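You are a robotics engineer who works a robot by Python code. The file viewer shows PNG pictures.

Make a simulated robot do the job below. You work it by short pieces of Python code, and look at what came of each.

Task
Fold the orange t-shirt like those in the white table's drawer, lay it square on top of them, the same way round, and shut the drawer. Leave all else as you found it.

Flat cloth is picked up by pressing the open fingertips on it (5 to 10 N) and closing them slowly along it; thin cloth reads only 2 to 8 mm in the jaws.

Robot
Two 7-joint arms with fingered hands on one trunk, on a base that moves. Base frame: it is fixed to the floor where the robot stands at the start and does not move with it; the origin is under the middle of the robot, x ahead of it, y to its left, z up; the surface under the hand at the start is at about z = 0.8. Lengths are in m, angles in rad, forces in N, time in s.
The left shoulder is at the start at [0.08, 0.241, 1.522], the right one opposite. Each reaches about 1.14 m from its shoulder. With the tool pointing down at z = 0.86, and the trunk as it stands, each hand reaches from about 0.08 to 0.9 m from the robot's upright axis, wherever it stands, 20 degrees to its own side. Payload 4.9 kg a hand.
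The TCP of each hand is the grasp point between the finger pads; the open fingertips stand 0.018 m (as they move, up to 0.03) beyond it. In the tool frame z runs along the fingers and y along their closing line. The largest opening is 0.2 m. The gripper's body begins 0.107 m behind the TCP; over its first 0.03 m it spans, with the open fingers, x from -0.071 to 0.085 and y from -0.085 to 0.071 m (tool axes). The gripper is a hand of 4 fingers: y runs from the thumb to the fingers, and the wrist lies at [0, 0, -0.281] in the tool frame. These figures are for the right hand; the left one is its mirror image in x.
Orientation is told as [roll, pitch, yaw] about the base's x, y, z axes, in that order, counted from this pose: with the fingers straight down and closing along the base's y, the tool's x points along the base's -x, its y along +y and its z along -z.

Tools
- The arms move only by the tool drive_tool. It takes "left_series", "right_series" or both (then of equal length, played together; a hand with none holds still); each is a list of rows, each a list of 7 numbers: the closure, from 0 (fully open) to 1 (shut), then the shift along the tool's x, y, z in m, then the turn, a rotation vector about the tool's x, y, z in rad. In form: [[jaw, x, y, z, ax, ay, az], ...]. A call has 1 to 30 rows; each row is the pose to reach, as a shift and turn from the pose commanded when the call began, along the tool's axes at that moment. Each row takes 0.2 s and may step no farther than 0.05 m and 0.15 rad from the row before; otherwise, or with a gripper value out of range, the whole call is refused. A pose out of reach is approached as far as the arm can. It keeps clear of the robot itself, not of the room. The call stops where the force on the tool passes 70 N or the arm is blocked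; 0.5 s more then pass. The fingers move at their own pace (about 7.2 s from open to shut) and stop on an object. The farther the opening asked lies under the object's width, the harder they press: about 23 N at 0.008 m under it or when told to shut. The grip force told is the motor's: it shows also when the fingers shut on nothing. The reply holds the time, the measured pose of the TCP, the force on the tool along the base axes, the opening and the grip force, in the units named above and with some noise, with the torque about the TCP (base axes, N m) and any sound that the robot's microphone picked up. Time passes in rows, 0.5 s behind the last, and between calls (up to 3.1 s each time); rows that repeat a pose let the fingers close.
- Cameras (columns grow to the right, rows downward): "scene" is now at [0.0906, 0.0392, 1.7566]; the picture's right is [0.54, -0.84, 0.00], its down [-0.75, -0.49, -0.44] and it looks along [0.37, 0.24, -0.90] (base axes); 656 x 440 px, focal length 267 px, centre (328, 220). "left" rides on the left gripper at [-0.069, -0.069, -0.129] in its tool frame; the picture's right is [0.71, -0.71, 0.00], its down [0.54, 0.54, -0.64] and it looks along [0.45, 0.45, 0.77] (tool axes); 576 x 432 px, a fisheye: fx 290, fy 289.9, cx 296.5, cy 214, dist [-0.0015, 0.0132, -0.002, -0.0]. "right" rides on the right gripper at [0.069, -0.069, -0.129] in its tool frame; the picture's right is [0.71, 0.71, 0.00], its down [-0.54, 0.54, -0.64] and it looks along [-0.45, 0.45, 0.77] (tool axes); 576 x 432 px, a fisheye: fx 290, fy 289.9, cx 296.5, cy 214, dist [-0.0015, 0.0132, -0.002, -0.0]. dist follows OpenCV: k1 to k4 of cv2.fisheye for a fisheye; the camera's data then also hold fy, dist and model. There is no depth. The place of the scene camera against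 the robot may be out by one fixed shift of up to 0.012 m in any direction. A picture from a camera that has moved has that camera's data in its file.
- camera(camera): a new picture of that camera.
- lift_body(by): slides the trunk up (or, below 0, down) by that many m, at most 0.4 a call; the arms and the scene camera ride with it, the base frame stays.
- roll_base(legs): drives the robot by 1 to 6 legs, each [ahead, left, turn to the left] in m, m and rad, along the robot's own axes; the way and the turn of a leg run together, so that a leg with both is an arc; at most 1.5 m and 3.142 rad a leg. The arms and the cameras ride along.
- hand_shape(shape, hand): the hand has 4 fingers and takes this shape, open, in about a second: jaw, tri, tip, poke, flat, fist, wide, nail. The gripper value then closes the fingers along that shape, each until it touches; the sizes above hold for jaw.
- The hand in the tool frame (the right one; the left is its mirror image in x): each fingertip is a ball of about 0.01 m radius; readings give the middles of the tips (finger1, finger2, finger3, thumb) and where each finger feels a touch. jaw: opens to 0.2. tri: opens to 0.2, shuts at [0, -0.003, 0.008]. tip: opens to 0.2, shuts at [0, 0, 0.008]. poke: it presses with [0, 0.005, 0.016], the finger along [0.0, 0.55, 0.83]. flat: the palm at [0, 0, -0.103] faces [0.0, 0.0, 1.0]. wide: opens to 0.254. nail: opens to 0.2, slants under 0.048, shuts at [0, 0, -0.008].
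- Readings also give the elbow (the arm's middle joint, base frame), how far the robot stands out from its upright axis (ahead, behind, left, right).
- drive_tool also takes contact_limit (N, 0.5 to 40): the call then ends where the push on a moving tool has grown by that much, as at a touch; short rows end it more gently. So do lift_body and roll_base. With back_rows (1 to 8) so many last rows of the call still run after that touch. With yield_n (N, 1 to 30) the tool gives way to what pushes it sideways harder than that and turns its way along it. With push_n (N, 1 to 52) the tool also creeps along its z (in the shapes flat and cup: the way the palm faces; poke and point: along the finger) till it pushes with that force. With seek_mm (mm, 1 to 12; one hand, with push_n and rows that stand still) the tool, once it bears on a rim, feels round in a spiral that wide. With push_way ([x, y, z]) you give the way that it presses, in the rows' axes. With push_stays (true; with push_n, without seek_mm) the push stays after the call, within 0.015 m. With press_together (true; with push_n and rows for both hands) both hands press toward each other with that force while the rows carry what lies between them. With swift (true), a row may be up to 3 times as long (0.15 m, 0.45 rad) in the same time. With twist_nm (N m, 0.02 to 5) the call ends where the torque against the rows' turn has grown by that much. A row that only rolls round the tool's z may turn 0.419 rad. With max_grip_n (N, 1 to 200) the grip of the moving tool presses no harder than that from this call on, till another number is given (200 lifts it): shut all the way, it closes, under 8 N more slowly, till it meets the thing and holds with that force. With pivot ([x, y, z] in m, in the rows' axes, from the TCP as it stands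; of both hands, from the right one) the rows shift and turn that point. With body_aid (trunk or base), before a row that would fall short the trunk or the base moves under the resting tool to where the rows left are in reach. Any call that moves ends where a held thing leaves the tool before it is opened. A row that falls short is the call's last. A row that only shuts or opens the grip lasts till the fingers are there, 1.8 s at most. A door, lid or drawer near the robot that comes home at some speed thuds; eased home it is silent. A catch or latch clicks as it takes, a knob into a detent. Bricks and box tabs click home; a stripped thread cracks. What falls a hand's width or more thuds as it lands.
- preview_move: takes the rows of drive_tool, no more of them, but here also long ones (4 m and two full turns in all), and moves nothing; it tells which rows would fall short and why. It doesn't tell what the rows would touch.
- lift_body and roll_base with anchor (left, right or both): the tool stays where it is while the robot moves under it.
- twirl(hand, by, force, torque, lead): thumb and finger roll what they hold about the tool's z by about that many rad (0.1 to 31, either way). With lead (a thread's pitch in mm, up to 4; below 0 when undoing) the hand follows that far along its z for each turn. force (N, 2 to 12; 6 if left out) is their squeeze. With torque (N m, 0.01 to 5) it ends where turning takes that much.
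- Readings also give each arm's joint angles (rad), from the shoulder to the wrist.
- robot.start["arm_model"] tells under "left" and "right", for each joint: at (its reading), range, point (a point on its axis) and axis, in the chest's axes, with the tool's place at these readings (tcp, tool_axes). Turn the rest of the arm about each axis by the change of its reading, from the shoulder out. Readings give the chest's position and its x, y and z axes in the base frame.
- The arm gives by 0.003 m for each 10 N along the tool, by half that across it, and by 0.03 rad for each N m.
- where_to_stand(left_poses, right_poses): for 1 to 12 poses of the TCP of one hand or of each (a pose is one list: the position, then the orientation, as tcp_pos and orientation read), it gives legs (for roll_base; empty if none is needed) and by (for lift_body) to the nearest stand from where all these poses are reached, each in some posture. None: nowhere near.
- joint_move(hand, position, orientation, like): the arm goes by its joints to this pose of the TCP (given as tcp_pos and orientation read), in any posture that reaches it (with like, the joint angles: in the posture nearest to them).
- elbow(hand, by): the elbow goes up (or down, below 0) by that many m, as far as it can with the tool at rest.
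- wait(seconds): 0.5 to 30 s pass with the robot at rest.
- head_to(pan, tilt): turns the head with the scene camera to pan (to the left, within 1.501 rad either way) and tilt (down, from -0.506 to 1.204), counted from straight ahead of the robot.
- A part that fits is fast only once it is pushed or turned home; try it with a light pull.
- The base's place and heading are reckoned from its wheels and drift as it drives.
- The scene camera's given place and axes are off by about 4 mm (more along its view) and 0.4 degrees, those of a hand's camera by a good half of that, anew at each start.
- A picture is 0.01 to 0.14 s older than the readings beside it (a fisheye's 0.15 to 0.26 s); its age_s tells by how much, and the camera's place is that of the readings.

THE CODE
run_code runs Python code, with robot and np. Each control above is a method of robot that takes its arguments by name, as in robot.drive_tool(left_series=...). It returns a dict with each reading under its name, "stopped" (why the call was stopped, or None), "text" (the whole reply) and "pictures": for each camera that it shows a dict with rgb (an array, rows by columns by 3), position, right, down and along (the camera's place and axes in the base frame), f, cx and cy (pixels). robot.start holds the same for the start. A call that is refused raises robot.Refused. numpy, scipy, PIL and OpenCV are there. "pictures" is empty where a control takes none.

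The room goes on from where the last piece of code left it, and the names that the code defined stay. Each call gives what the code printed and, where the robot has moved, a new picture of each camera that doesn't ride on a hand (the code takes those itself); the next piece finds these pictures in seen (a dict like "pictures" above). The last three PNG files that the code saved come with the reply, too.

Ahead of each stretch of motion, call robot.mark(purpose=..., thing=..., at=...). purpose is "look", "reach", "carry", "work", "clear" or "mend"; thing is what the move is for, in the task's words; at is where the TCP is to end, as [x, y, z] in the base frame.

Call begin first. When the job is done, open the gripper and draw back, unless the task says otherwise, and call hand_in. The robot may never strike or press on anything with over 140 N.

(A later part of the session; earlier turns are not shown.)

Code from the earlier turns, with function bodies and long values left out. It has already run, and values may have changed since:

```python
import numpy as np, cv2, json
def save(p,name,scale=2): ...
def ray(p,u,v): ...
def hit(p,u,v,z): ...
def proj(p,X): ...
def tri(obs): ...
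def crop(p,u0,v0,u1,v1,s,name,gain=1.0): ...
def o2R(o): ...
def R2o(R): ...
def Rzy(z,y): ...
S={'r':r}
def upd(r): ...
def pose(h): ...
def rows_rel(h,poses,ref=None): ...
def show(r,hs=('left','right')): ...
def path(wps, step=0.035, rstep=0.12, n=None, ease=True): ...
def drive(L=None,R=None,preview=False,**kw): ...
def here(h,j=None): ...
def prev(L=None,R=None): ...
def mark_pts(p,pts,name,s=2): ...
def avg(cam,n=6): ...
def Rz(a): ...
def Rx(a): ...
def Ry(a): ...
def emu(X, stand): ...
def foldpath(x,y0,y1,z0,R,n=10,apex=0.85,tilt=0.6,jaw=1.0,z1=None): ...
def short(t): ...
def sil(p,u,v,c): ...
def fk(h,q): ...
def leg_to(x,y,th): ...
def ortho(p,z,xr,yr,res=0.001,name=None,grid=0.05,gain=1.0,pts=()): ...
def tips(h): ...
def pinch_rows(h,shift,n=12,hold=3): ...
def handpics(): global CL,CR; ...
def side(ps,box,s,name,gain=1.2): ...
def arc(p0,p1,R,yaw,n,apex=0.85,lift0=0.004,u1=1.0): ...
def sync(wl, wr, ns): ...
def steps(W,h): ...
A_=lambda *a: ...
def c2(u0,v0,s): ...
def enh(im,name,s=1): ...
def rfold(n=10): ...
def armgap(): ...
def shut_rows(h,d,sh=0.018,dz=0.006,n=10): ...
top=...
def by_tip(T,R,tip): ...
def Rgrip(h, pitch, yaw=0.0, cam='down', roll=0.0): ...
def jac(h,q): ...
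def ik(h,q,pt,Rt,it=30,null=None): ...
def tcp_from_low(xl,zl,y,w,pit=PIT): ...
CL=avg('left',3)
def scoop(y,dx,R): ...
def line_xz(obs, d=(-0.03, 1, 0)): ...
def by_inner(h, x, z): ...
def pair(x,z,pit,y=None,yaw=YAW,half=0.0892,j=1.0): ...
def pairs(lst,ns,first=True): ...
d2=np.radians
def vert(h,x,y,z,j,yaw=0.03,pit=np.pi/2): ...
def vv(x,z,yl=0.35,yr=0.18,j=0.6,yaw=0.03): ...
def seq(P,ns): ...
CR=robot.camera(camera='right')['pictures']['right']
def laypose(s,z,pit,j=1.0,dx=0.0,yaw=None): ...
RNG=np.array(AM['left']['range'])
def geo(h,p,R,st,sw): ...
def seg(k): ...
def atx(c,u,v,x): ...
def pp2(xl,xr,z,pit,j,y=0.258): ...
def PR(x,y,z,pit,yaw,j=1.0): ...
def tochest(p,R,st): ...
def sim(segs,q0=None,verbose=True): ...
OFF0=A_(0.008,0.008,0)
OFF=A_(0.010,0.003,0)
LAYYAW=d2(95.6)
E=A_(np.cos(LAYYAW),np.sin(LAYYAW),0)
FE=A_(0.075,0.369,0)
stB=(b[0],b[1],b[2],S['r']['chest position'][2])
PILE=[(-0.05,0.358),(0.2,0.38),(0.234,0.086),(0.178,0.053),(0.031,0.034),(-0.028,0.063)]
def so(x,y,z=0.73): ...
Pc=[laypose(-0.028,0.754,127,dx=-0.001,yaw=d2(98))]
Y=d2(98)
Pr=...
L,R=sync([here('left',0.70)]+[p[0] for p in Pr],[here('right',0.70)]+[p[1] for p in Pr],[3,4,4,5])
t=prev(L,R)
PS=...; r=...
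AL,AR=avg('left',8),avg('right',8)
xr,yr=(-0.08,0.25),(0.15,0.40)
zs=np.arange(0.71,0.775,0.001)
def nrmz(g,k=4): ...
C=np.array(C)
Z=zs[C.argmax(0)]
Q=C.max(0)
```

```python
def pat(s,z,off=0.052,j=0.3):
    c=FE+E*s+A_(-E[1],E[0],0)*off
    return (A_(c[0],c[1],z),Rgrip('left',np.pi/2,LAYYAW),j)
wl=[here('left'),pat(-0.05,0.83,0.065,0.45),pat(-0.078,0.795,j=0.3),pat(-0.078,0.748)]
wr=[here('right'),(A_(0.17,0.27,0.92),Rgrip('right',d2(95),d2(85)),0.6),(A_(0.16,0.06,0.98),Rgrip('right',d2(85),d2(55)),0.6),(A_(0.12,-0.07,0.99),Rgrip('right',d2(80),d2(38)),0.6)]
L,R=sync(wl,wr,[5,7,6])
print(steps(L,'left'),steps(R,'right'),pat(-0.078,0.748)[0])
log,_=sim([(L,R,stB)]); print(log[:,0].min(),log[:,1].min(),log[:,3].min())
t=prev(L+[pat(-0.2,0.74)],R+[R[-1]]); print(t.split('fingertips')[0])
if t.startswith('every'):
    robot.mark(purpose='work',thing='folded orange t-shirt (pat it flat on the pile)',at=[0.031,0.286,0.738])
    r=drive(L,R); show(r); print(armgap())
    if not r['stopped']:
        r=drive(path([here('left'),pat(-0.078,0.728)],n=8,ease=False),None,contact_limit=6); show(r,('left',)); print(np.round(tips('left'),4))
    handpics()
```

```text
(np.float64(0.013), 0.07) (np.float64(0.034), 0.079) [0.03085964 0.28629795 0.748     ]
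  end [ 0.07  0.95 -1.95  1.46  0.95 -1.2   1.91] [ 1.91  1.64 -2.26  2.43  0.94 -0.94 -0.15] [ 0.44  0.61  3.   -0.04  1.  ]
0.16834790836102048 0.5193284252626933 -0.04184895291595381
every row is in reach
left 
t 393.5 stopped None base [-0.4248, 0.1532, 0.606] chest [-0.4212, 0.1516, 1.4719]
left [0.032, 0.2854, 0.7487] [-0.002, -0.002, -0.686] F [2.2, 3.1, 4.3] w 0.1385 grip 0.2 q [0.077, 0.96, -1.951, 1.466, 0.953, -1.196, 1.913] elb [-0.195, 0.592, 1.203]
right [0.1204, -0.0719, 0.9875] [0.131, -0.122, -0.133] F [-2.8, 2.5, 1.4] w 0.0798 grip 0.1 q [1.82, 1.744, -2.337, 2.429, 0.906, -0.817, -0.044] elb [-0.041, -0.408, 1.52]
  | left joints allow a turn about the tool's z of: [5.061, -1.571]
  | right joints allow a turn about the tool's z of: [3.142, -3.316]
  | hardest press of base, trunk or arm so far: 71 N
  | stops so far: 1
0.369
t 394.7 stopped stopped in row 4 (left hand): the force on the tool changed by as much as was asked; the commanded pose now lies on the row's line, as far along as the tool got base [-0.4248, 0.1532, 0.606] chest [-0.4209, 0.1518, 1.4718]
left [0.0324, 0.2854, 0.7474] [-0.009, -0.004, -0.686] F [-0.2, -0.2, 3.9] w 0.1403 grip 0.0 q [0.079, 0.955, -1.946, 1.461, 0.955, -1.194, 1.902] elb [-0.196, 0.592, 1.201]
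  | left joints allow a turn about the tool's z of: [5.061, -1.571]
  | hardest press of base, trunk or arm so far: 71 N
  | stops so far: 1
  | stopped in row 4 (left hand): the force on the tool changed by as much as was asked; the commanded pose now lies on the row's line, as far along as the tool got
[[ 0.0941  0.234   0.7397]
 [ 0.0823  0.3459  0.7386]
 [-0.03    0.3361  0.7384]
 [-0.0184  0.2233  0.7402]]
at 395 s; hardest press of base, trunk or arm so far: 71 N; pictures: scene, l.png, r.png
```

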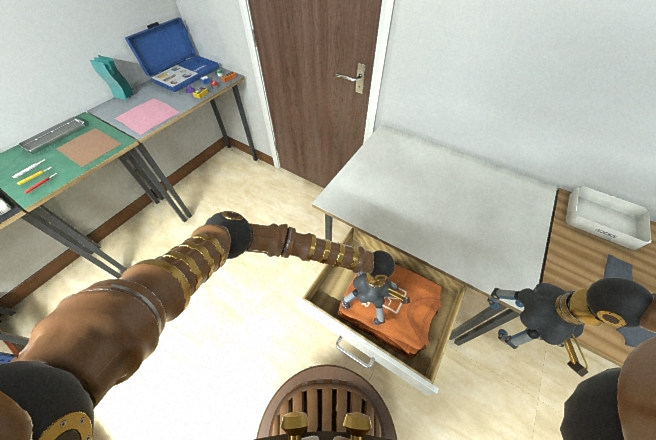

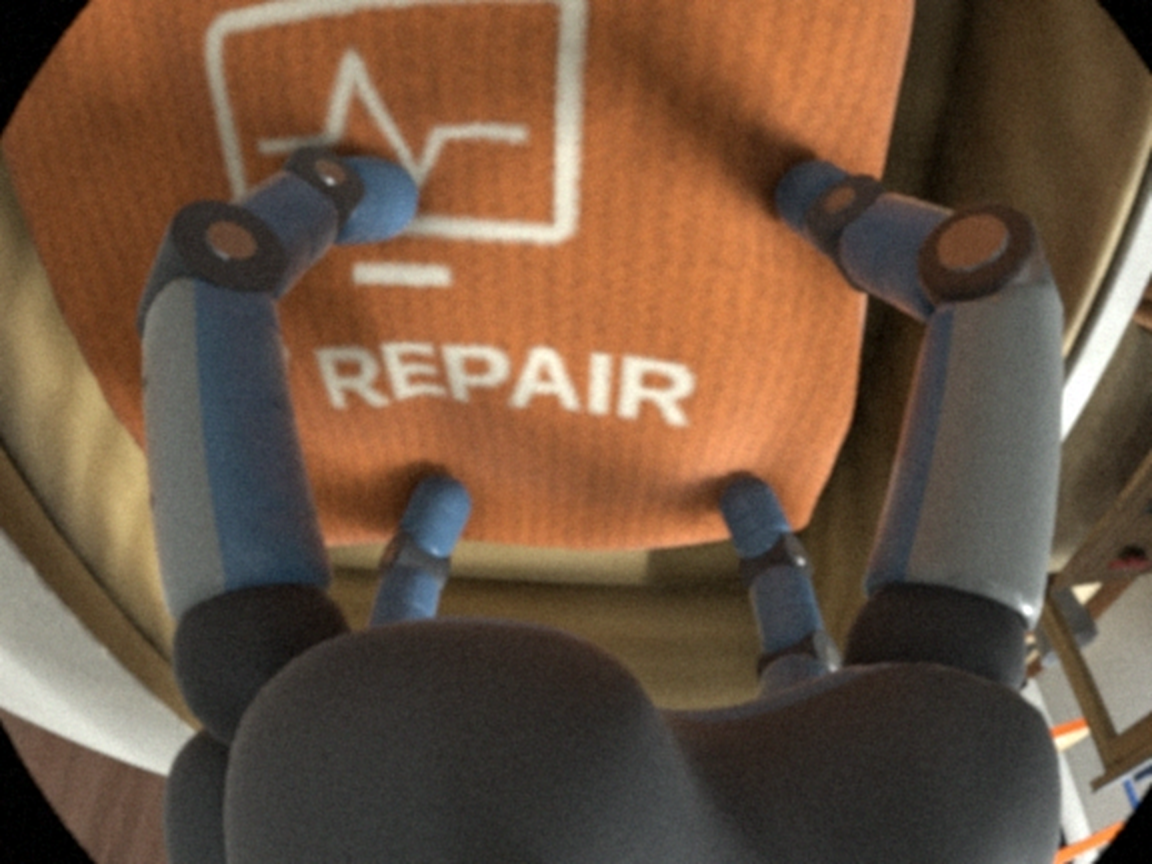

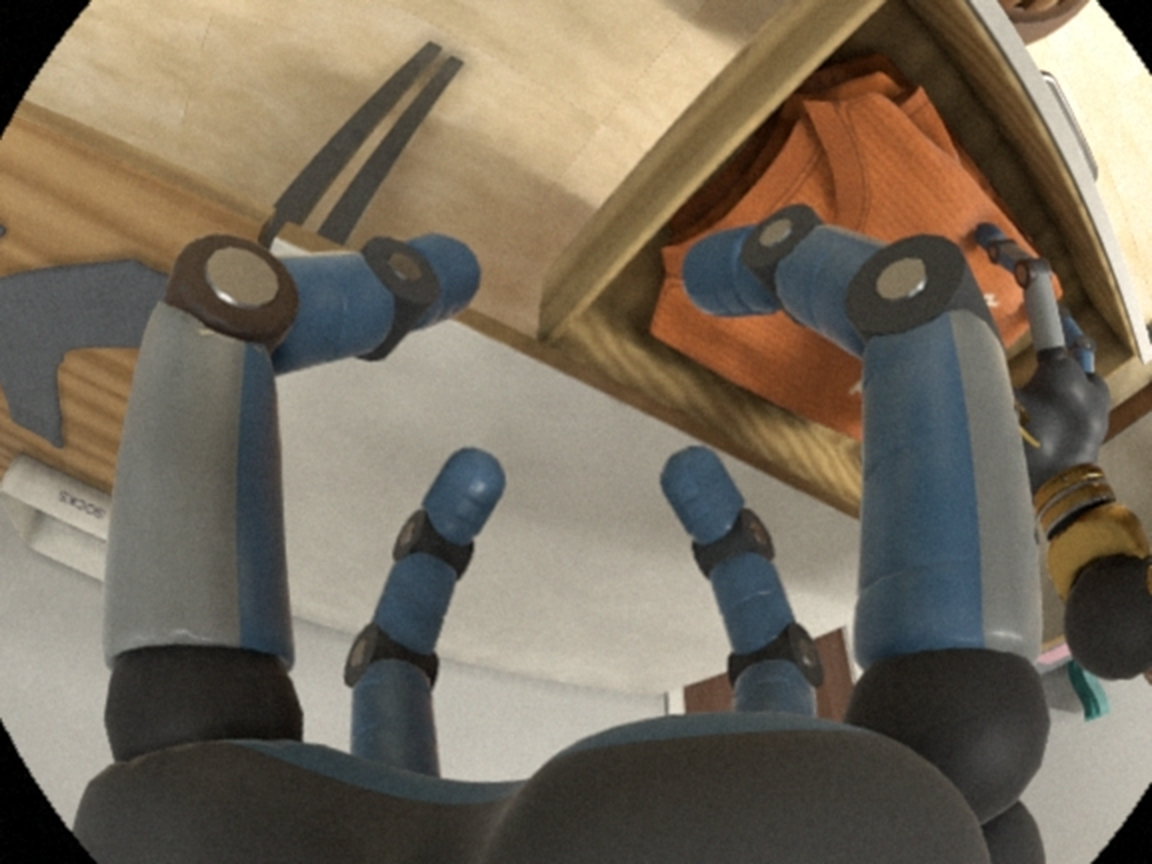

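```python
wl=[here('left'),pat(-0.085,0.783),pat(-0.128,0.783),pat(-0.135,0.7465),pat(-0.135,0.7465),pat(-0.142,0.783),pat(-0.198,0.783),pat(-0.205,0.7465),pat(-0.205,0.7465),pat(-0.20,0.80)]
L,_=sync(wl,wl,[3,2,4,1,3,2,4,1,4])
print(steps(L,'left'))
r=drive(L,None); show(r,('left',))
if not r['stopped']:
    robot.mark(purpose='clear',thing='folded orange t-shirt',at=[-0.12,0.58,1.0])
    W=path([here('left'),(A_(0.01,0.27,0.93),Rgrip('left',d2(88),d2(78)),0.4),(A_(-0.12,0.58,1.03),Rgrip('left',d2(80),d2(38)),0.6)],n=16)
    t=prev(W,None); print(t.split('fingertips')[0],steps(W,'left'))
    if t.startswith('every'):
        r=drive(W,None); show(r,('left',))
handpics()
PS=avg('scene',8); PS['position']=PS['position']+OFF
ortho(PS,0.735,(-0.15,0.3),(-0.05,0.45),res=0.0005,name='o.png',pts=PILE);
```

```text
(np.float64(0.028), 0.003)
t 400.1 stopped None base [-0.4248, 0.1532, 0.606] chest [-0.4203, 0.1511, 1.4718]
left [0.0426, 0.1648, 0.7966] [0.012, 0.007, -0.686] F [-1.3, 0.5, -1.3] w 0.14 grip 0.1 q [-0.183, 0.974, -1.808, 1.431, 0.977, -1.307, 2.054] elb [-0.148, 0.509, 1.213]
  | left joints allow a turn about the tool's z of: [5.236, -1.396]
  | hardest press of base, trunk or arm so far: 71 N
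  | stops so far: 1
every row is in reach
left  (np.float64(0.041), 0.076)
t 403.7 stopped None base [-0.4248, 0.1532, 0.606] chest [-0.4223, 0.1539, 1.4713]
left [-0.1209, 0.5804, 1.0292] [0.126, 0.115, -1.686] F [0.1, -1.1, -1.2] w 0.0788 grip 0.0 q [0.86, 1.618, -2.072, 2.365, 1.045, -1.199, 0.902] elb [-0.413, 0.838, 1.473]
  | left joints allow a turn about the tool's z of: [4.363, -2.793]
  | hardest press of base, trunk or arm so far: 71 N
  | stops so far: 1
at 404 s; hardest press of base, trunk or arm so far: 71 N; pictures: scene, l.png, r.png, o.png
```

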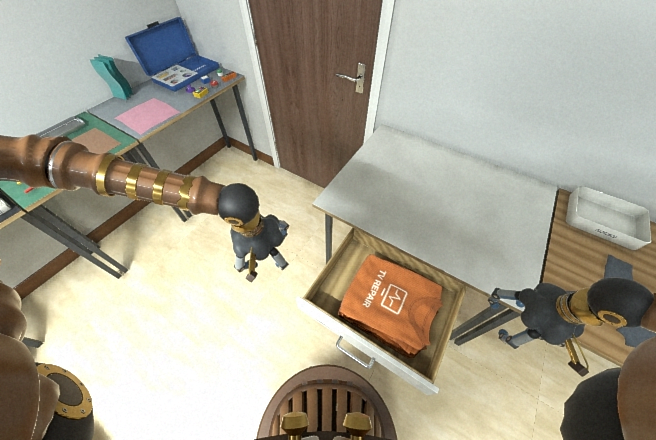

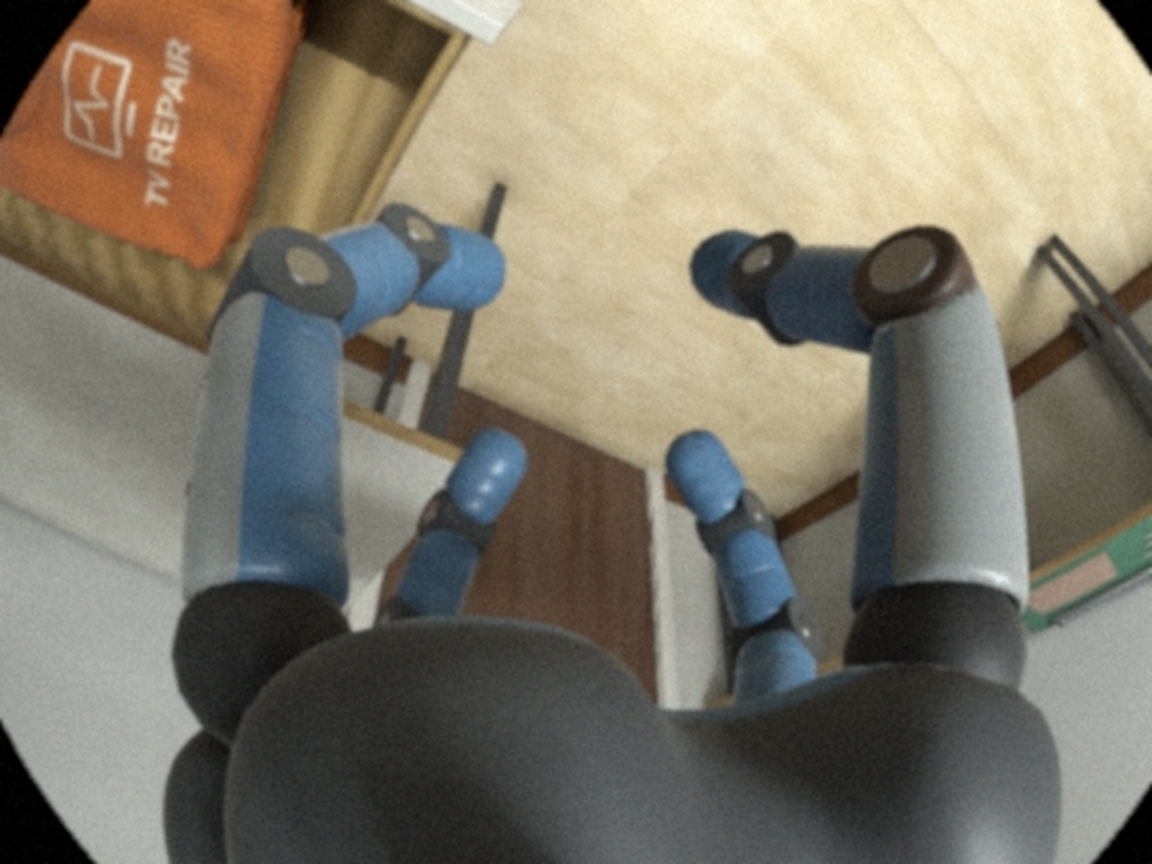

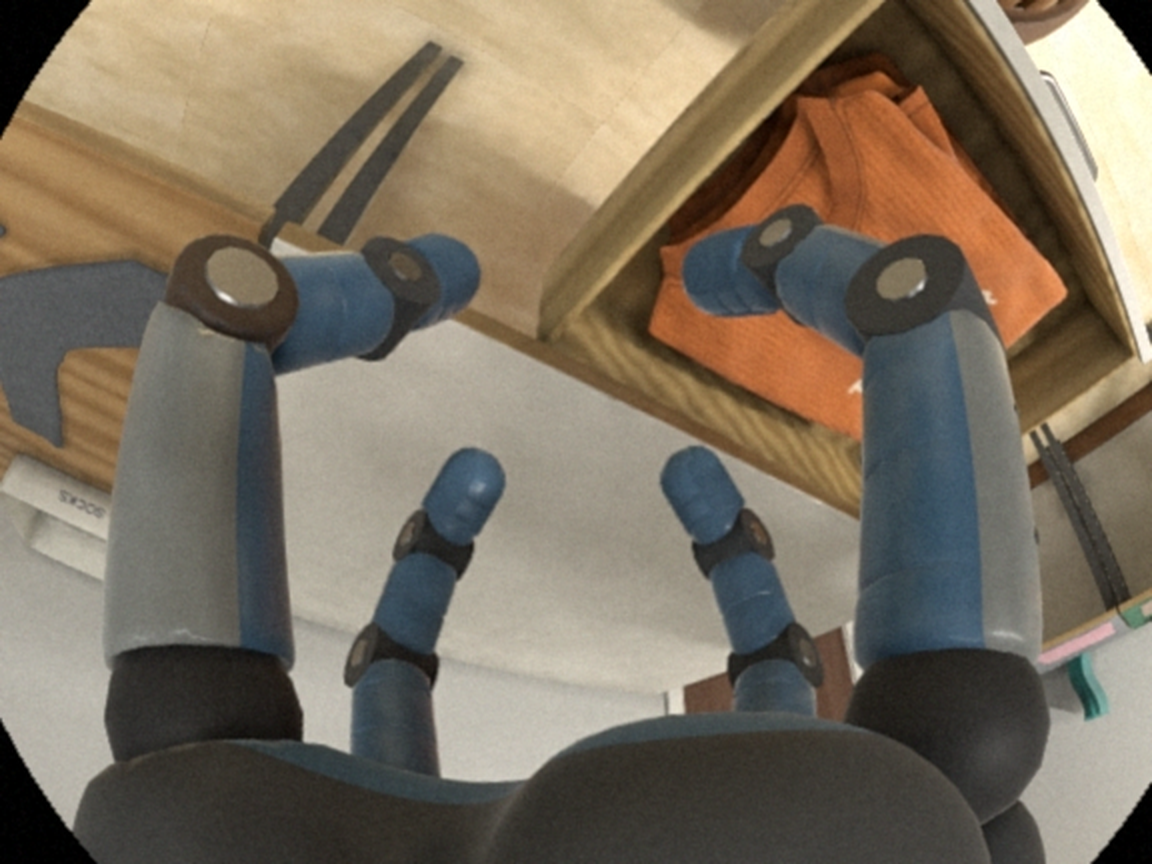

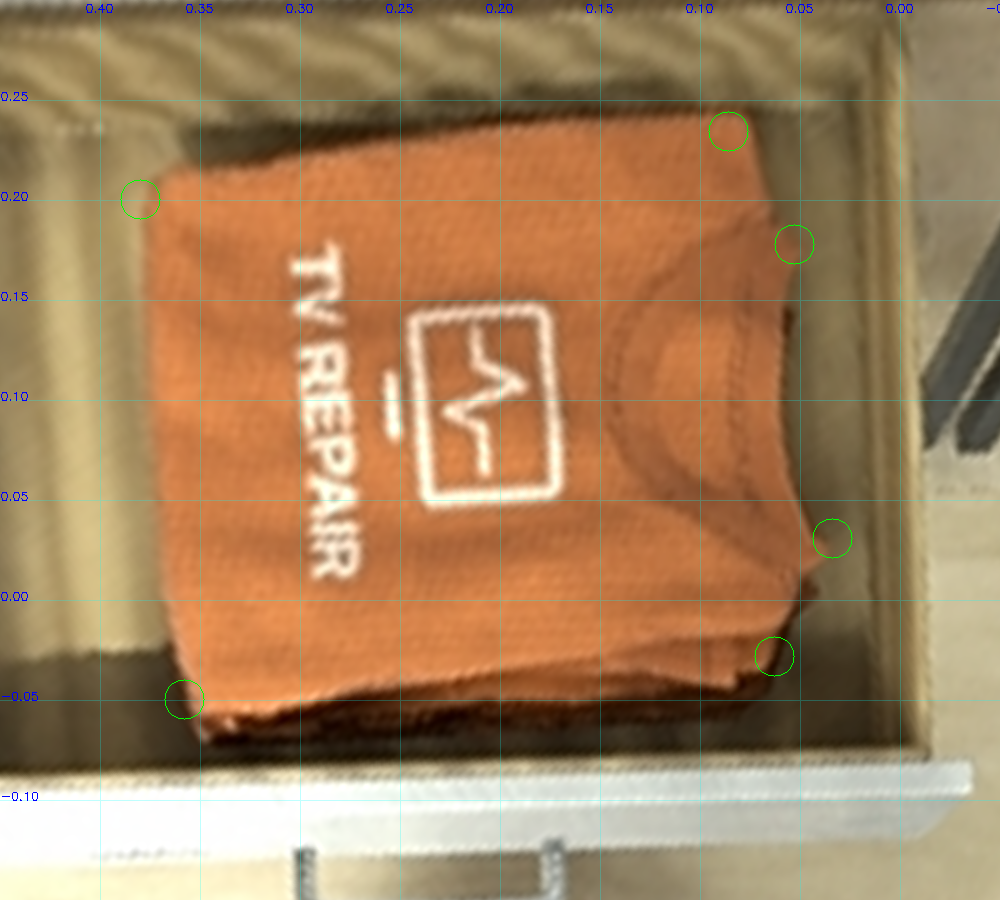

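```python
def so(x,y,z=0.735):
    u=proj(PS,[x,y,z]); return (PS,u[0],u[1])
for nm,o in (('near fold',[(CR,1066/2,293/2),so(-0.056,0.348)]),('hem corner',[(CR,920/2,87/2),so(-0.043,0.083)]),('near shoulder',[(CR,873/2,91/2),so(-0.015,0.063)]),('far shoulder',[(CR,650/2,331/2),so(0.244,0.076)]),('far tip',[(CR,663/2,248/2),so(0.172,0.052)]),('near tip',[(CR,797/2,97/2),so(0.018,0.04)]),('far fold',[(CL,205/2,267/2),so(0.208,0.374)]),
  ('R foot',[(CL,190/2,43/2),(CR,995/2,302/2),so(0.012,0.294)]),('pulse',[(CL,104/2,104/2),so(0.093,0.228)]),('frame near',[(CL,130/2,60/2),so(0.05,0.238)])):
    X,e=tri(o); print(nm,np.round(X,3),e)
side([PS],(330,245,465,375),8,'s.png',gain=1.0)
```

```text
near fold [-0.06   0.346  0.743] [array([-0.4,  0.7]), array([-0.1,  0.5])]
hem corner [-0.042  0.082  0.729] [array([-0.2,  0.4]), array([-0. ,  0.2])]
near shoulder [-0.013  0.062  0.727] [array([-0.2,  0.3]), array([-0. ,  0.1])]
far shoulder [0.238 0.078 0.745] [array([-0.3,  0.3]), array([-0.1,  0.1])]
far tip [0.184 0.048 0.712] [array([ 0.1, -0.5]), array([ 0. , -0.2])]
near tip [0.029 0.036 0.707] [array([ 0.1, -0.8]), array([-0. , -0.4])]
far fold [0.204 0.371 0.739] [array([0.4, 1.2]), array([0.2, 0.6])]
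R foot [0.006 0.295 0.738] [array([-2.2,  3.2]), array([-0.5, -1. ]), array([-1.1,  0.9])]
pulse [0.09  0.227 0.736] [array([0. , 1.7]), array([-0. ,  0.8])]
frame near [0.05  0.236 0.723] [array([-0.3,  2.8]), array([-0.2,  1.3])]
at 404 s; hardest press of base, trunk or arm so far: 71 N; pictures: s.png
```

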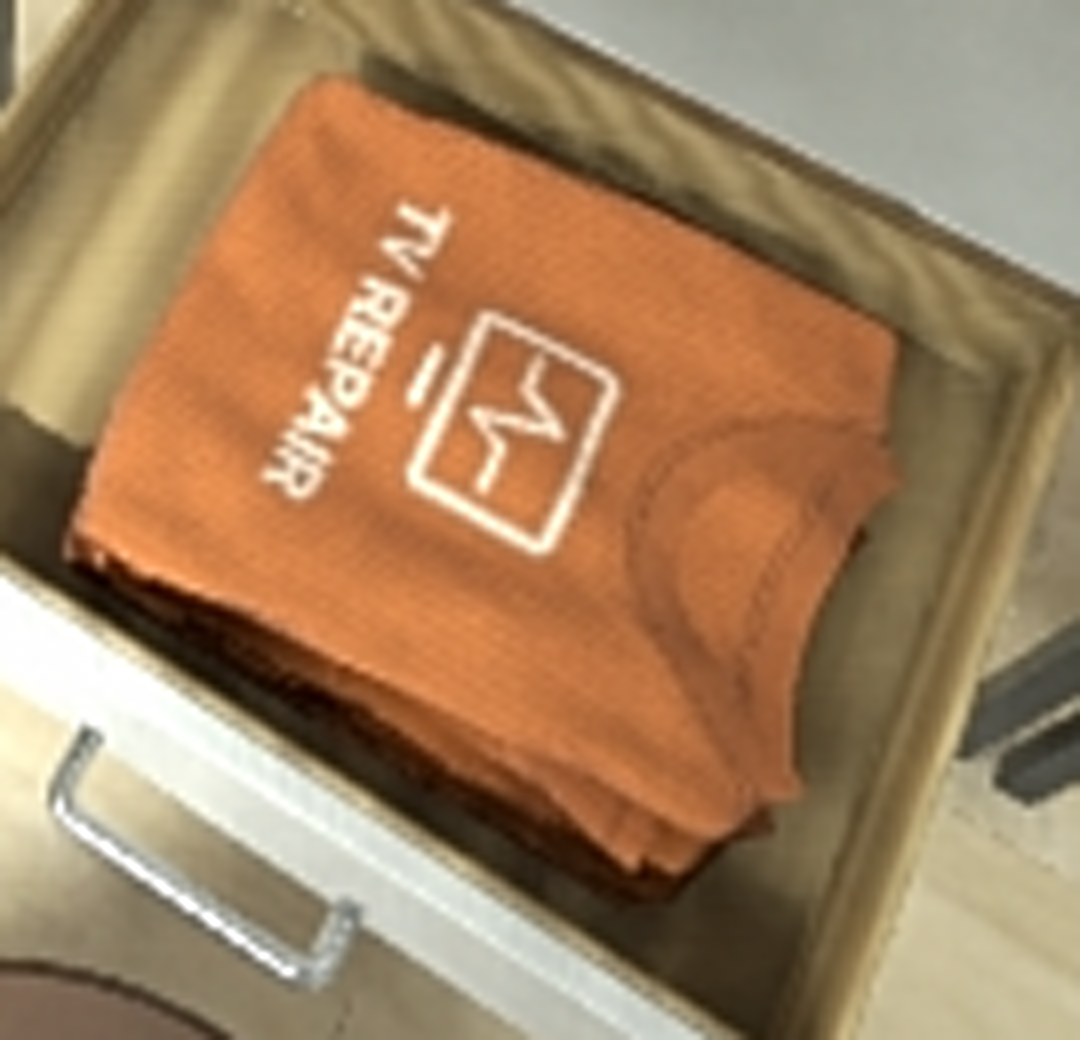

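```python
stC=(-0.62,0.30,0.15,1.272)
def ride(w,s0,s1):
    Q=Rz(s1[2]-s0[2]); return (Q@(w[0]-A_(s0[0],s0[1],s0[3]))+A_(s1[0],s1[1],s1[3]),Q@w[1],w[2])
hr=ride(here('right'),stB,stC); hl=ride(here('left'),stB,stC); print(hr[0],hl[0])
RH=Rgrip('right',0.15,0.03)
W=path([hr,(A_(-0.24,0.06,0.73),Rgrip('right',0.75,0.15),0.66),(A_(-0.195,0.235,0.70),Rgrip('right',0.25,0.08),0.70)],n=16)
push=[(A_(-0.137+d,0.237+0.022*d,0.694),RH,1.0) for d in np.linspace(0,0.411,8)]
log,_=sim([([hl]*16,W,stC),([hl]*8,push,stC)]); print(log[:,0].min(),np.round(log[:,3],2),log[:,4])
print(prev(None,emu(W+push,stC)).split('fingertips')[0])
```

```text
[-0.22945348 -0.14227207  0.7877    ] [-0.15903022  0.54972367  0.829     ]
  end [ 0.86  1.61 -2.08  2.36  1.04 -1.2   0.9 ] [ 3.15  0.83 -3.46  2.03 -1.98 -0.35  1.06] [ 0.48  0.2   4.   -1.28  1.  ]
  end [ 0.86  1.61 -2.08  2.36  1.04 -1.2   0.9 ] [ 3.51 -0.23 -3.84  1.23 -1.42 -0.41  0.85] [ 0.48  0.2   4.   -1.64  1.  ]
0.4591875565532113 [ 0.03 -0.03 -0.1  -0.17 -0.25 -0.34 -0.43 -0.54 -0.64 -0.75 -0.88 -1.02
 -1.22 -1.46 -1.31 -1.28 -1.24 -1.34 -1.46 -1.59 -1.68 -1.71 -1.69 -1.64] [1. 1. 1. 1. 1. 1. 1. 1. 1. 1. 1. 1. 1. 1. 1. 1. 1. 1. 1. 1. 1. 1. 1. 1.]
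right hand would fall short: row 5, 6, 7, 8, 9, 10, 11, 12, 13, 14, 15, 16, 17, 18, 19, 20, 21 (row 5: joint 1, 3, 4 at its end (1 is at the shoulder); short by 0.025 m and 0.07 rad; another posture of the arm reaches the last pose; with body_aid the robot looks for a place from which the rows are in reach)
right
at 404 s; hardest press of base, trunk or arm so far: 71 N; pictures: scene
```

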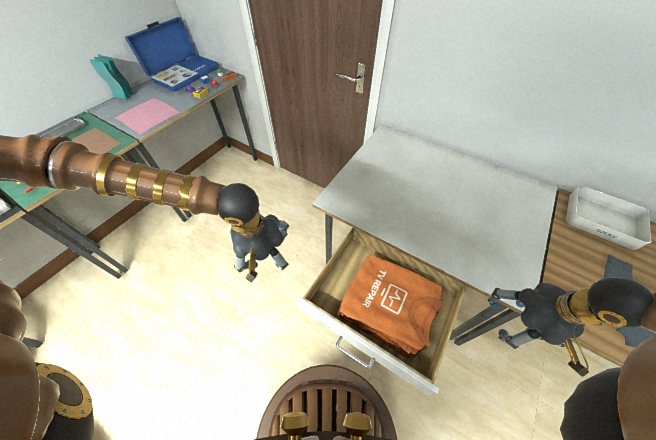

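```python
tgt=(A_(-0.215,0.232,0.70),Rgrip('right',0.22,0.08),0.7)
q0=np.array(S['r']['right_joint angles'])
def world(p,st): return Rz(st[2])@(p+A_(0.005,0,0))+A_(st[0],st[1],st[3])
for stC in [(-0.62,0.30,0.15,1.272),(-0.66,0.30,0.15,1.272),(-0.66,0.33,0.12,1.272)]:
  for seed in ([0.65,0.78,-2.3,2.2,-0.585,-1.7,1.05],[1.2,0.6,-2.3,2.1,-0.6,-1.3,0.9]):
    q1=ik('right',seed,*tochest(tgt[0],tgt[1],stC),it=60)
    print(stC,np.round(q1,2))
    print('  ',[np.round(world(fk('right',q0+(q1-q0)*u)[0],stC),2).tolist() for u in np.linspace(0,1,7)])
    log,qq=sim([([hl]*8,push,stC)],q0={'left':np.array(S['r']['left_joint angles']),'right':q1},verbose=False); print('  ',np.round(log[:,3],2),log[:,4],np.round(qq['right'],2))
```

```text
(-0.62, 0.3, 0.15, 1.272) [ 0.81  0.79 -2.87  2.02 -0.94 -2.02  1.27]
   [[-0.23, -0.14, 0.79], [-0.19, -0.13, 0.73], [-0.15, -0.1, 0.68], [-0.12, -0.04, 0.66], [-0.11, 0.05, 0.65], [-0.14, 0.15, 0.67], [-0.22, 0.23, 0.7]]
   [-0.17 -0.08  0.01  0.09  0.17  0.25  0.32  0.39] [3. 3. 3. 3. 3. 3. 3. 3.] [ 0.54  1.   -2.18  1.23 -0.61 -1.16  1.47]
(-0.62, 0.3, 0.15, 1.272) [ 1.4   0.71 -3.01  2.02 -1.24 -1.62  1.06]
   [[-0.23, -0.14, 0.79], [-0.21, -0.14, 0.72], [-0.18, -0.12, 0.67], [-0.16, -0.06, 0.63], [-0.15, 0.02, 0.62], [-0.17, 0.12, 0.65], [-0.22, 0.23, 0.7]]
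   [-0.27 -0.14  0.01  0.16  0.33  0.52  0.73  0.9 ] [3. 3. 3. 3. 3. 3. 3. 3.] [ 0.74  0.61 -1.67  1.23 -1.03 -0.82  1.1 ]
(-0.66, 0.3, 0.15, 1.272) [ 0.82  0.84 -2.81  2.01 -0.9  -1.94  1.28]
   [[-0.27, -0.14, 0.79], [-0.23, -0.13, 0.73], [-0.18, -0.1, 0.69], [-0.14, -0.04, 0.67], [-0.13, 0.04, 0.66], [-0.15, 0.14, 0.67], [-0.22, 0.23, 0.7]]
   [-0.11 -0.02  0.06  0.15  0.23  0.3   0.36  0.43] [3. 3. 3. 3. 3. 3. 3. 3.] [ 0.47  1.01 -2.14  1.09 -0.6  -1.07  1.51]
(-0.66, 0.3, 0.15, 1.272) [ 1.38  0.72 -2.92  2.01 -1.19 -1.56  1.06]
   [[-0.27, -0.14, 0.79], [-0.24, -0.14, 0.73], [-0.21, -0.11, 0.68], [-0.18, -0.06, 0.64], [-0.16, 0.02, 0.63], [-0.17, 0.12, 0.65], [-0.22, 0.23, 0.7]]
   [-0.18 -0.04  0.11  0.27  0.45  0.64  0.82  0.95] [3. 3. 3. 3. 3. 3. 3. 3.] [ 0.61  0.68 -1.62  1.09 -1.   -0.8   1.19]
(-0.66, 0.33, 0.12, 1.272) [ 0.83  0.89 -2.85  2.03 -0.91 -1.92  1.31]
   [[-0.28, -0.12, 0.79], [-0.24, -0.12, 0.73], [-0.2, -0.09, 0.69], [-0.16, -0.04, 0.67], [-0.14, 0.04, 0.66], [-0.16, 0.14, 0.67], [-0.22, 0.23, 0.7]]
   [-0.15 -0.06  0.03  0.11  0.19  0.26  0.32  0.38] [3. 3. 3. 3. 3. 3. 3. 3.] [ 0.47  1.03 -2.18  1.1  -0.6  -1.06  1.56]
(-0.66, 0.33, 0.12, 1.272) [ 1.4   0.78 -2.93  2.03 -1.2  -1.52  1.09]
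   [[-0.28, -0.12, 0.79], [-0.25, -0.13, 0.73], [-0.22, -0.1, 0.68], [-0.19, -0.05, 0.65], [-0.17, 0.02, 0.64], [-0.18, 0.12, 0.66], [-0.22, 0.23, 0.7]]
   [-0.19 -0.05  0.1   0.25  0.42  0.6   0.76  0.89] [3. 3. 3. 3. 3. 3. 3. 3.] [ 0.63  0.71 -1.68  1.1  -0.99 -0.79  1.23]
at 404 s; hardest press of base, trunk or arm so far: 71 N; pictures: none, as the robot has not moved
```

```python
def lower(h,q,by):
    q=np.array(q,float); p,R,pts,_=fk(h,q); z0=pts[3][2]
    for _ in range(300):
        J=jac(h,q)[0]; n=np.linalg.svd(J)[2][-1]
        dz=fk(h,q+1e-4*n)[2][3][2]-fk(h,q)[2][3][2]
        qn=ik(h,q-0.02*n*np.sign(dz),p,R)
        if ((qn<RNG[:,0])|(qn>RNG[:,1])).any(): break
        q=qn
        if fk(h,q)[2][3][2]<z0+by: break
    return q,fk(h,q)[2][3][2]-z0
for stC in [(-0.66,0.27,0.12,1.272),(-0.64,0.25,0.15,1.272)]:
    hr=ride(here('right'),stB,stC); hl=ride(here('left'),stB,stC); print(hr[0],hl[0])
    W=path([hr,(A_(-0.24,0.04,0.72),Rgrip('right',0.8,0.15),0.66),(A_(-0.20,0.235,0.70),Rgrip('right',0.25,0.08),0.70)],n=16)
    for by in (-0.35,-0.42,-0.48):
        q1,dz=lower('right',q0,by); print(by,round(dz,2),np.round(q1,2))
        log,_=sim([([hl]*16,W,stC),([hl]*8,push,stC)],q0={'left':np.array(S['r']['left_joint angles']),'right':q1}); print('   ',np.round(log[:,3].min(),2),log[log[:,3].argmin(),4],log[:,3].argmin())
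```

```text
[-0.28289538 -0.1837877   0.7877    ] [-0.19174705  0.50578428  0.829     ]
-0.35 -0.02 [ 1.86  1.7  -2.3   2.42  0.93 -0.86 -0.1 ]
  end [ 0.86  1.61 -2.08  2.36  1.04 -1.2   0.9 ] [ 2.68  0.62 -3.38  1.99 -1.54 -0.71  0.77] [ 0.47  0.2   4.   -0.81  3.  ]
  end [ 0.86  1.61 -2.08  2.36  1.04 -1.2   0.9 ] [ 2.9  -0.33 -3.11  1.02 -1.75 -0.31  1.01] [ 0.43  0.2   4.   -1.03  1.  ]
    -1.03 1.0 23
-0.42 -0.02 [ 1.86  1.7  -2.3   2.42  0.93 -0.86 -0.1 ]
  end [ 0.86  1.61 -2.08  2.36  1.04 -1.2   0.9 ] [ 2.68  0.62 -3.38  1.99 -1.54 -0.71  0.77] [ 0.47  0.2   4.   -0.81  3.  ]
  end [ 0.86  1.61 -2.08  2.36  1.04 -1.2   0.9 ] [ 2.9  -0.33 -3.11  1.02 -1.75 -0.31  1.01] [ 0.43  0.2   4.   -1.03  1.  ]
    -1.03 1.0 23
-0.48 -0.02 [ 1.86  1.7  -2.3   2.42  0.93 -0.86 -0.1 ]
  end [ 0.86  1.61 -2.08  2.36  1.04 -1.2   0.9 ] [ 2.68  0.62 -3.38  1.99 -1.54 -0.71  0.77] [ 0.47  0.2   4.   -0.81  3.  ]
  end [ 0.86  1.61 -2.08  2.36  1.04 -1.2   0.9 ] [ 2.9  -0.33 -3.11  1.02 -1.75 -0.31  1.01] [ 0.43  0.2   4.   -1.03  1.  ]
    -1.03 1.0 23
[-0.24945348 -0.19227207  0.7877    ] [-0.17903022  0.49972367  0.829     ]
-0.35 -0.02 [ 1.86  1.7  -2.3   2.42  0.93 -0.86 -0.1 ]
  end [ 0.86  1.61 -2.08  2.36  1.04 -1.2   0.9 ] [ 2.73  0.64 -3.45  1.99 -1.6  -0.76  0.8 ] [ 0.47  0.2   4.   -0.89  3.  ]
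  end [ 0.86  1.61 -2.08  2.36  1.04 -1.2   0.9 ] [ 2.93 -0.28 -3.18  1.1  -1.63 -0.37  0.92] [ 0.44  0.2   4.   -1.06  1.  ]
    -1.06 1.0 23
-0.42 -0.02 [ 1.86  1.7  -2.3   2.42  0.93 -0.86 -0.1 ]
  end [ 0.86  1.61 -2.08  2.36  1.04 -1.2   0.9 ] [ 2.73  0.64 -3.45  1.99 -1.6  -0.76  0.8 ] [ 0.47  0.2   4.   -0.89  3.  ]
  end [ 0.86  1.61 -2.08  2.36  1.04 -1.2   0.9 ] [ 2.93 -0.28 -3.18  1.1  -1.63 -0.37  0.92] [ 0.44  0.2   4.   -1.06  1.  ]
    -1.06 1.0 23
-0.48 -0.02 [ 1.86  1.7  -2.3   2.42  0.93 -0.86 -0.1 ]
  end [ 0.86  1.61 -2.08  2.36  1.04 -1.2   0.9 ] [ 2.73  0.64 -3.45  1.99 -1.6  -0.76  0.8 ] [ 0.47  0.2   4.   -0.89  3.  ]
  end [ 0.86  1.61 -2.08  2.36  1.04 -1.2   0.9 ] [ 2.93 -0.28 -3.18  1.1  -1.63 -0.37  0.92] [ 0.44  0.2   4.   -1.06  1.  ]
    -1.06 1.0 23
at 404 s; hardest press of base, trunk or arm so far: 71 N; pictures: none, as the robot has not moved
```

```python
LH=Rgrip('left',0.15,0.03)
pushL=[(A_(-0.137+d,0.237+0.022*d,0.694),LH,1.0) for d in np.linspace(0,0.411,8)]
ql=np.array(S['r']['left_joint angles'])
for stC in [(-0.66,0.18,0.12,1.272),(-0.67,0.12,0.2,1.272),(-0.66,0.10,0.3,1.272)]:
    hr=ride(here('right'),stB,stC); hl=ride(here('left'),stB,stC); print(stC,np.round(hr[0],3),np.round(hl[0],3))
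    W=path([hl,(A_(-0.21,(hl[0][1]+0.24)/2,0.73),Rgrip('left',0.85,0.05),0.66),(A_(-0.185,0.238,0.70),Rgrip('left',0.25,0.03),0.70)],n=16)
    for by in (0,-0.2,-0.3):
        q1,dz=lower('left',ql,by) if by else (ql,0); print(by,round(dz,2),np.round(q1,2))
        log,qq=sim([(W,[hr]*16,stC),(pushL,[hr]*8,stC)],q0={'left':q1,'right':q0},verbose=False); print('   ',np.round(log[:,1].min(),2),log[log[:,1].argmin(),2],log[:,1].argmin(),np.round(qq['left'],2))
```

```text
(-0.66, 0.18, 0.12, 1.272) [-0.283 -0.274  0.788] [-0.192  0.416  0.829]
0 0 [ 0.86  1.62 -2.07  2.37  1.04 -1.2   0.9 ]
    -0.01 3.0 12 [-0.03  1.04 -2.19  0.76 -0.41 -0.98  1.65]
-0.2 -0.2 [ 1.06  1.13 -1.84  2.37  0.91 -1.67  0.59]
    -0.01 3.0 12 [ 0.05  0.87 -1.74  0.76 -0.77 -0.86  1.44]
-0.3 -0.3 [ 1.13  0.85 -1.74  2.37  0.76 -1.89  0.38]
    -0.08 3.0 13 [ 0.05  0.75 -1.41  0.76 -1.02 -0.76  1.33]
(-0.67, 0.12, 0.2, 1.272) [-0.258 -0.302  0.788] [-0.222  0.392  0.829]
0 0 [ 0.86  1.62 -2.07  2.37  1.04 -1.2   0.9 ]
    -0.05 3.0 14 [-0.05  1.01 -2.1   0.66 -0.56 -0.85  1.69]
-0.2 -0.2 [ 1.06  1.13 -1.84  2.37  0.91 -1.67  0.59]
    -0.05 3.0 15 [ 0.01  0.85 -1.64  0.66 -0.93 -0.73  1.51]
-0.3 -0.3 [ 1.13  0.85 -1.74  2.37  0.76 -1.89  0.38]
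    -0.11 3.0 15 [-0.01  0.75 -1.31  0.66 -1.17 -0.64  1.42]
(-0.66, 0.1, 0.3, 1.272) [-0.208 -0.279  0.788] [-0.242  0.416  0.829]
0 0 [ 0.86  1.62 -2.07  2.37  1.04 -1.2   0.9 ]
    -0.04 3.0 14 [-0.16  0.98 -2.    0.56 -0.67 -0.77  1.72]
-0.2 -0.2 [ 1.06  1.13 -1.84  2.37  0.91 -1.67  0.59]
    -0.05 3.0 15 [-0.13  0.84 -1.51  0.56 -1.07 -0.65  1.57]
-0.3 -0.3 [ 1.13  0.85 -1.74  2.37  0.76 -1.89  0.38]
    -0.12 3.0 15 [-0.15  0.76 -1.21  0.56 -1.31 -0.57  1.51]
at 404 s; hardest press of base, trunk or arm so far: 71 N; pictures: none, as the robot has not moved
```

```python
LH=Rgrip('left',0.25,0.03); stC=(-0.65,0.20,0.08,1.272)
pushL=[(A_(-0.137+d,0.237+0.022*d,0.694),LH,1.0) for d in np.linspace(0,0.411,8)]
hl=ride(here('left'),stB,stC); print(hl[0])
W=path([hl,(A_(-0.205,0.33,0.735),Rgrip('left',0.85,0.03),0.66),(A_(-0.19,0.24,0.705),Rgrip('left',0.33,0.03),0.70)],n=16)
t=prev(emu(W+pushL,stC),None); print(t.split('fingertips')[0])
if t.startswith('every'):
    robot.mark(purpose='reach',thing='drawer handle',at=[-0.137,0.237,0.694])
    r=upd(robot.roll_base(legs=[leg_to(*stC[:3])])); show(r)
    OFF=Rz(0.05)@OFF0
    top('o.png',z=0.693,xr=(-0.3,0.35),yr=(-0.1,0.6),res=0.0007); handpics()
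```

```text
[-0.17269275  0.41687056  0.829     ]
every row is in reach
left 
t 406.1 stopped None base [-0.6504, 0.197, 0.091] chest [-0.647, 0.1957, 1.4713]
left [-0.175, 0.4197, 1.0295] [0.124, 0.117, -2.194] F [-1.5, -2.0, -2.1] w 0.079 grip 0.1 q [0.857, 1.618, -2.072, 2.365, 1.045, -1.201, 0.906] elb [-0.302, 0.787, 1.473]
right [-0.2839, -0.2671, 0.9881] [0.129, -0.122, -0.644] F [-1.8, 2.8, 2.0] w 0.0798 grip 0.0 q [1.82, 1.747, -2.337, 2.424, 0.913, -0.812, -0.051] elb [-0.589, -0.481, 1.521]
  | hardest press of base, trunk or arm so far: 71 N
  | stops so far: 1
at 406 s; hardest press of base, trunk or arm so far: 71 N; pictures: scene, o.png, l.png, r.png
```

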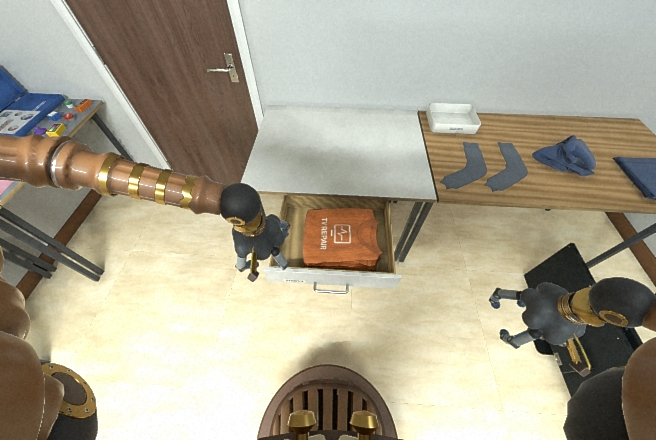

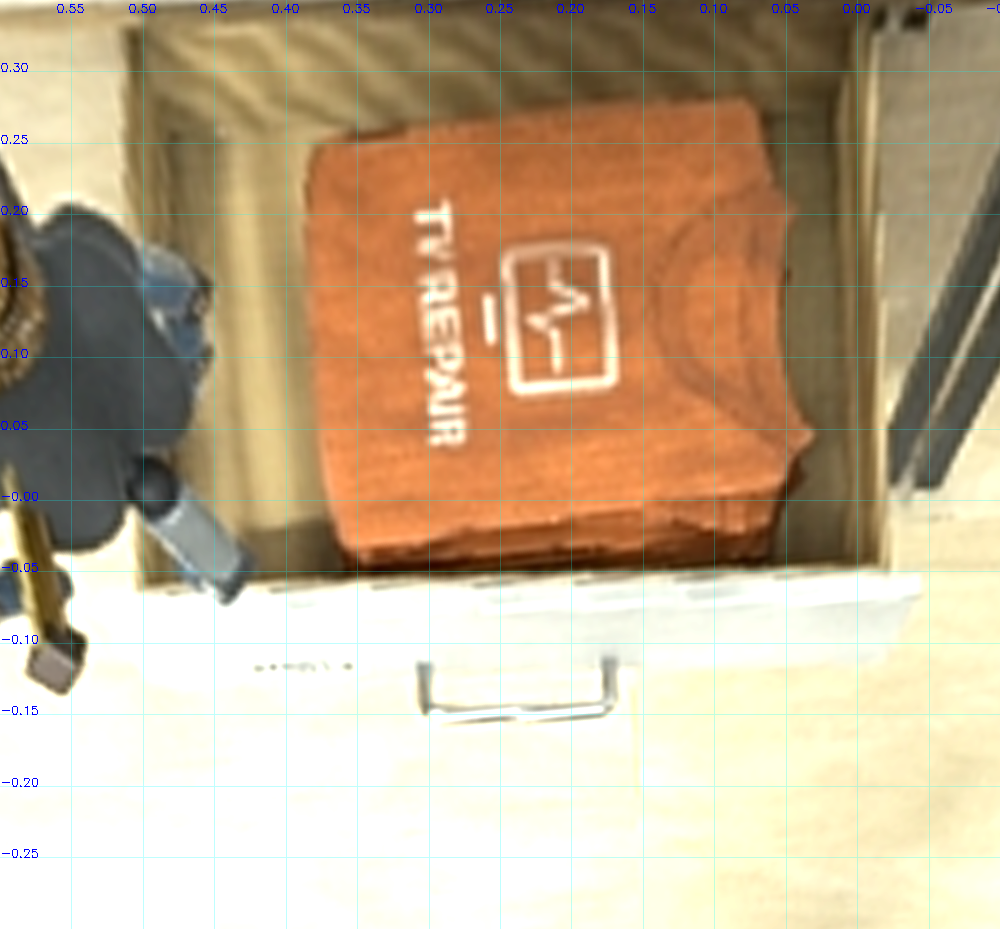

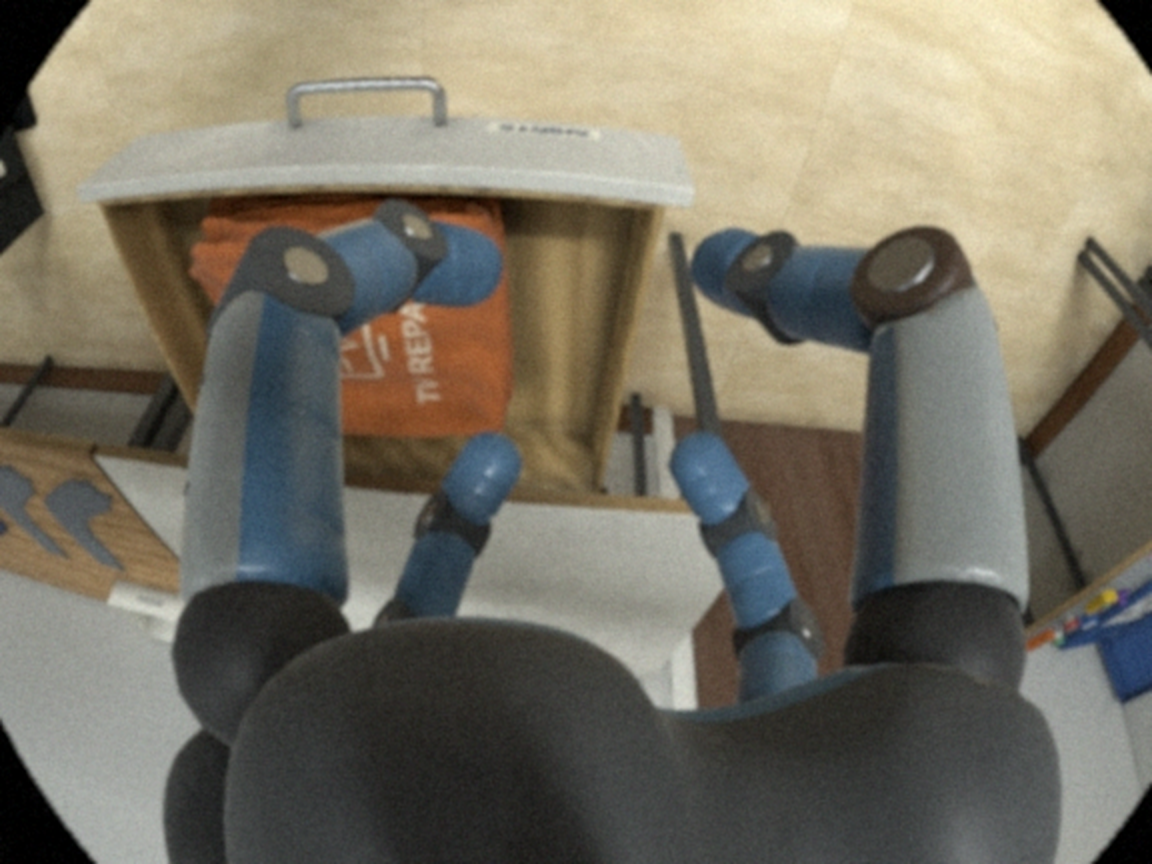

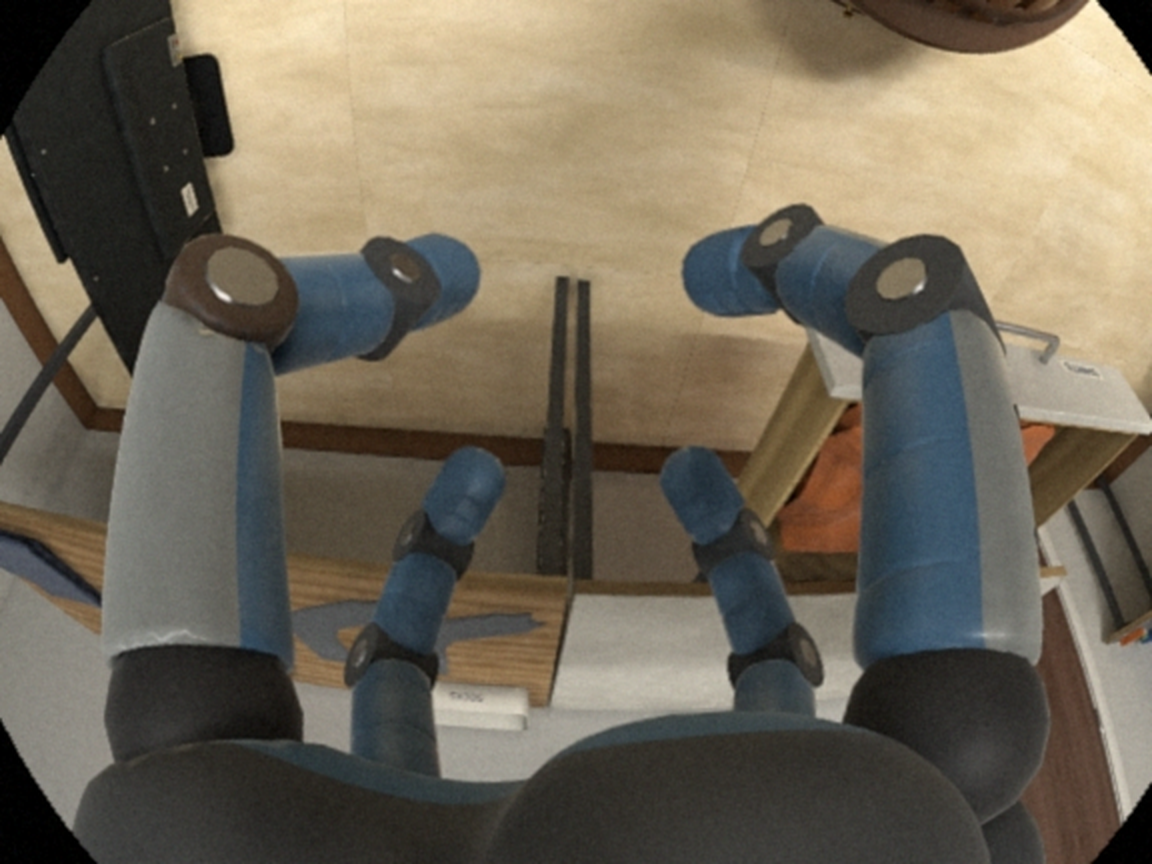

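```python
print(hit(CL,298/2,90/2,0.693),hit(CL,434/2,84/2,0.693)); CLh=CL
r=upd(robot.lift_body(by=-0.2)); show(r)
W=path([here('left'),(A_(-0.208,0.33,0.735),Rgrip('left',0.85,0.03),0.66),(A_(-0.195,0.24,0.703),Rgrip('left',0.33,0.03),0.70)],n=16)
t=prev(W+pushL,None); print(t.split('fingertips')[0],steps(W,'left'))
if t.startswith('every') and not r['stopped']:
    r=drive(W,None); show(r,('left',))
    CL=robot.camera(camera='left')['pictures']['left']; save(CL,'l.png')
```

```text
[-0.14889351  0.1821085   0.693     ] [-0.15474115  0.29812607  0.693     ]
t 409.1 stopped None base [-0.6502, 0.197, 0.091] chest [-0.6463, 0.1955, 1.2722]
left [-0.1746, 0.4196, 0.8296] [0.124, 0.117, -2.194] F [0.1, -0.5, -1.1] w 0.079 grip 0.1 q [0.859, 1.616, -2.073, 2.365, 1.044, -1.203, 0.906] elb [-0.302, 0.787, 1.273]
right [-0.2835, -0.2671, 0.7889] [0.129, -0.122, -0.644] F [-1.8, 2.2, 2.5] w 0.0798 grip 0.0 q [1.822, 1.747, -2.337, 2.426, 0.913, -0.812, -0.051] elb [-0.589, -0.481, 1.322]
  | hardest press of base, trunk or arm so far: 71 N
  | stops so far: 1
every row is in reach
left  (np.float64(0.021), 0.077)
t 412.8 stopped None base [-0.6502, 0.197, 0.091] chest [-0.6469, 0.1943, 1.2712]
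left [-0.1947, 0.2409, 0.7026] [1.122, 0.735, -1.855] F [-1.2, -0.1, -0.8] w 0.0602 grip 0.1 q [0.473, 0.845, -2.539, 1.993, -0.644, -1.888, 1.234] elb [-0.316, 0.591, 0.949]
  | left joints allow a turn about the tool's z of: [4.363, -1.92]
  | hardest press of base, trunk or arm so far: 71 N
  | stops so far: 1
at 413 s; hardest press of base, trunk or arm so far: 71 N; pictures: scene, l.png
```

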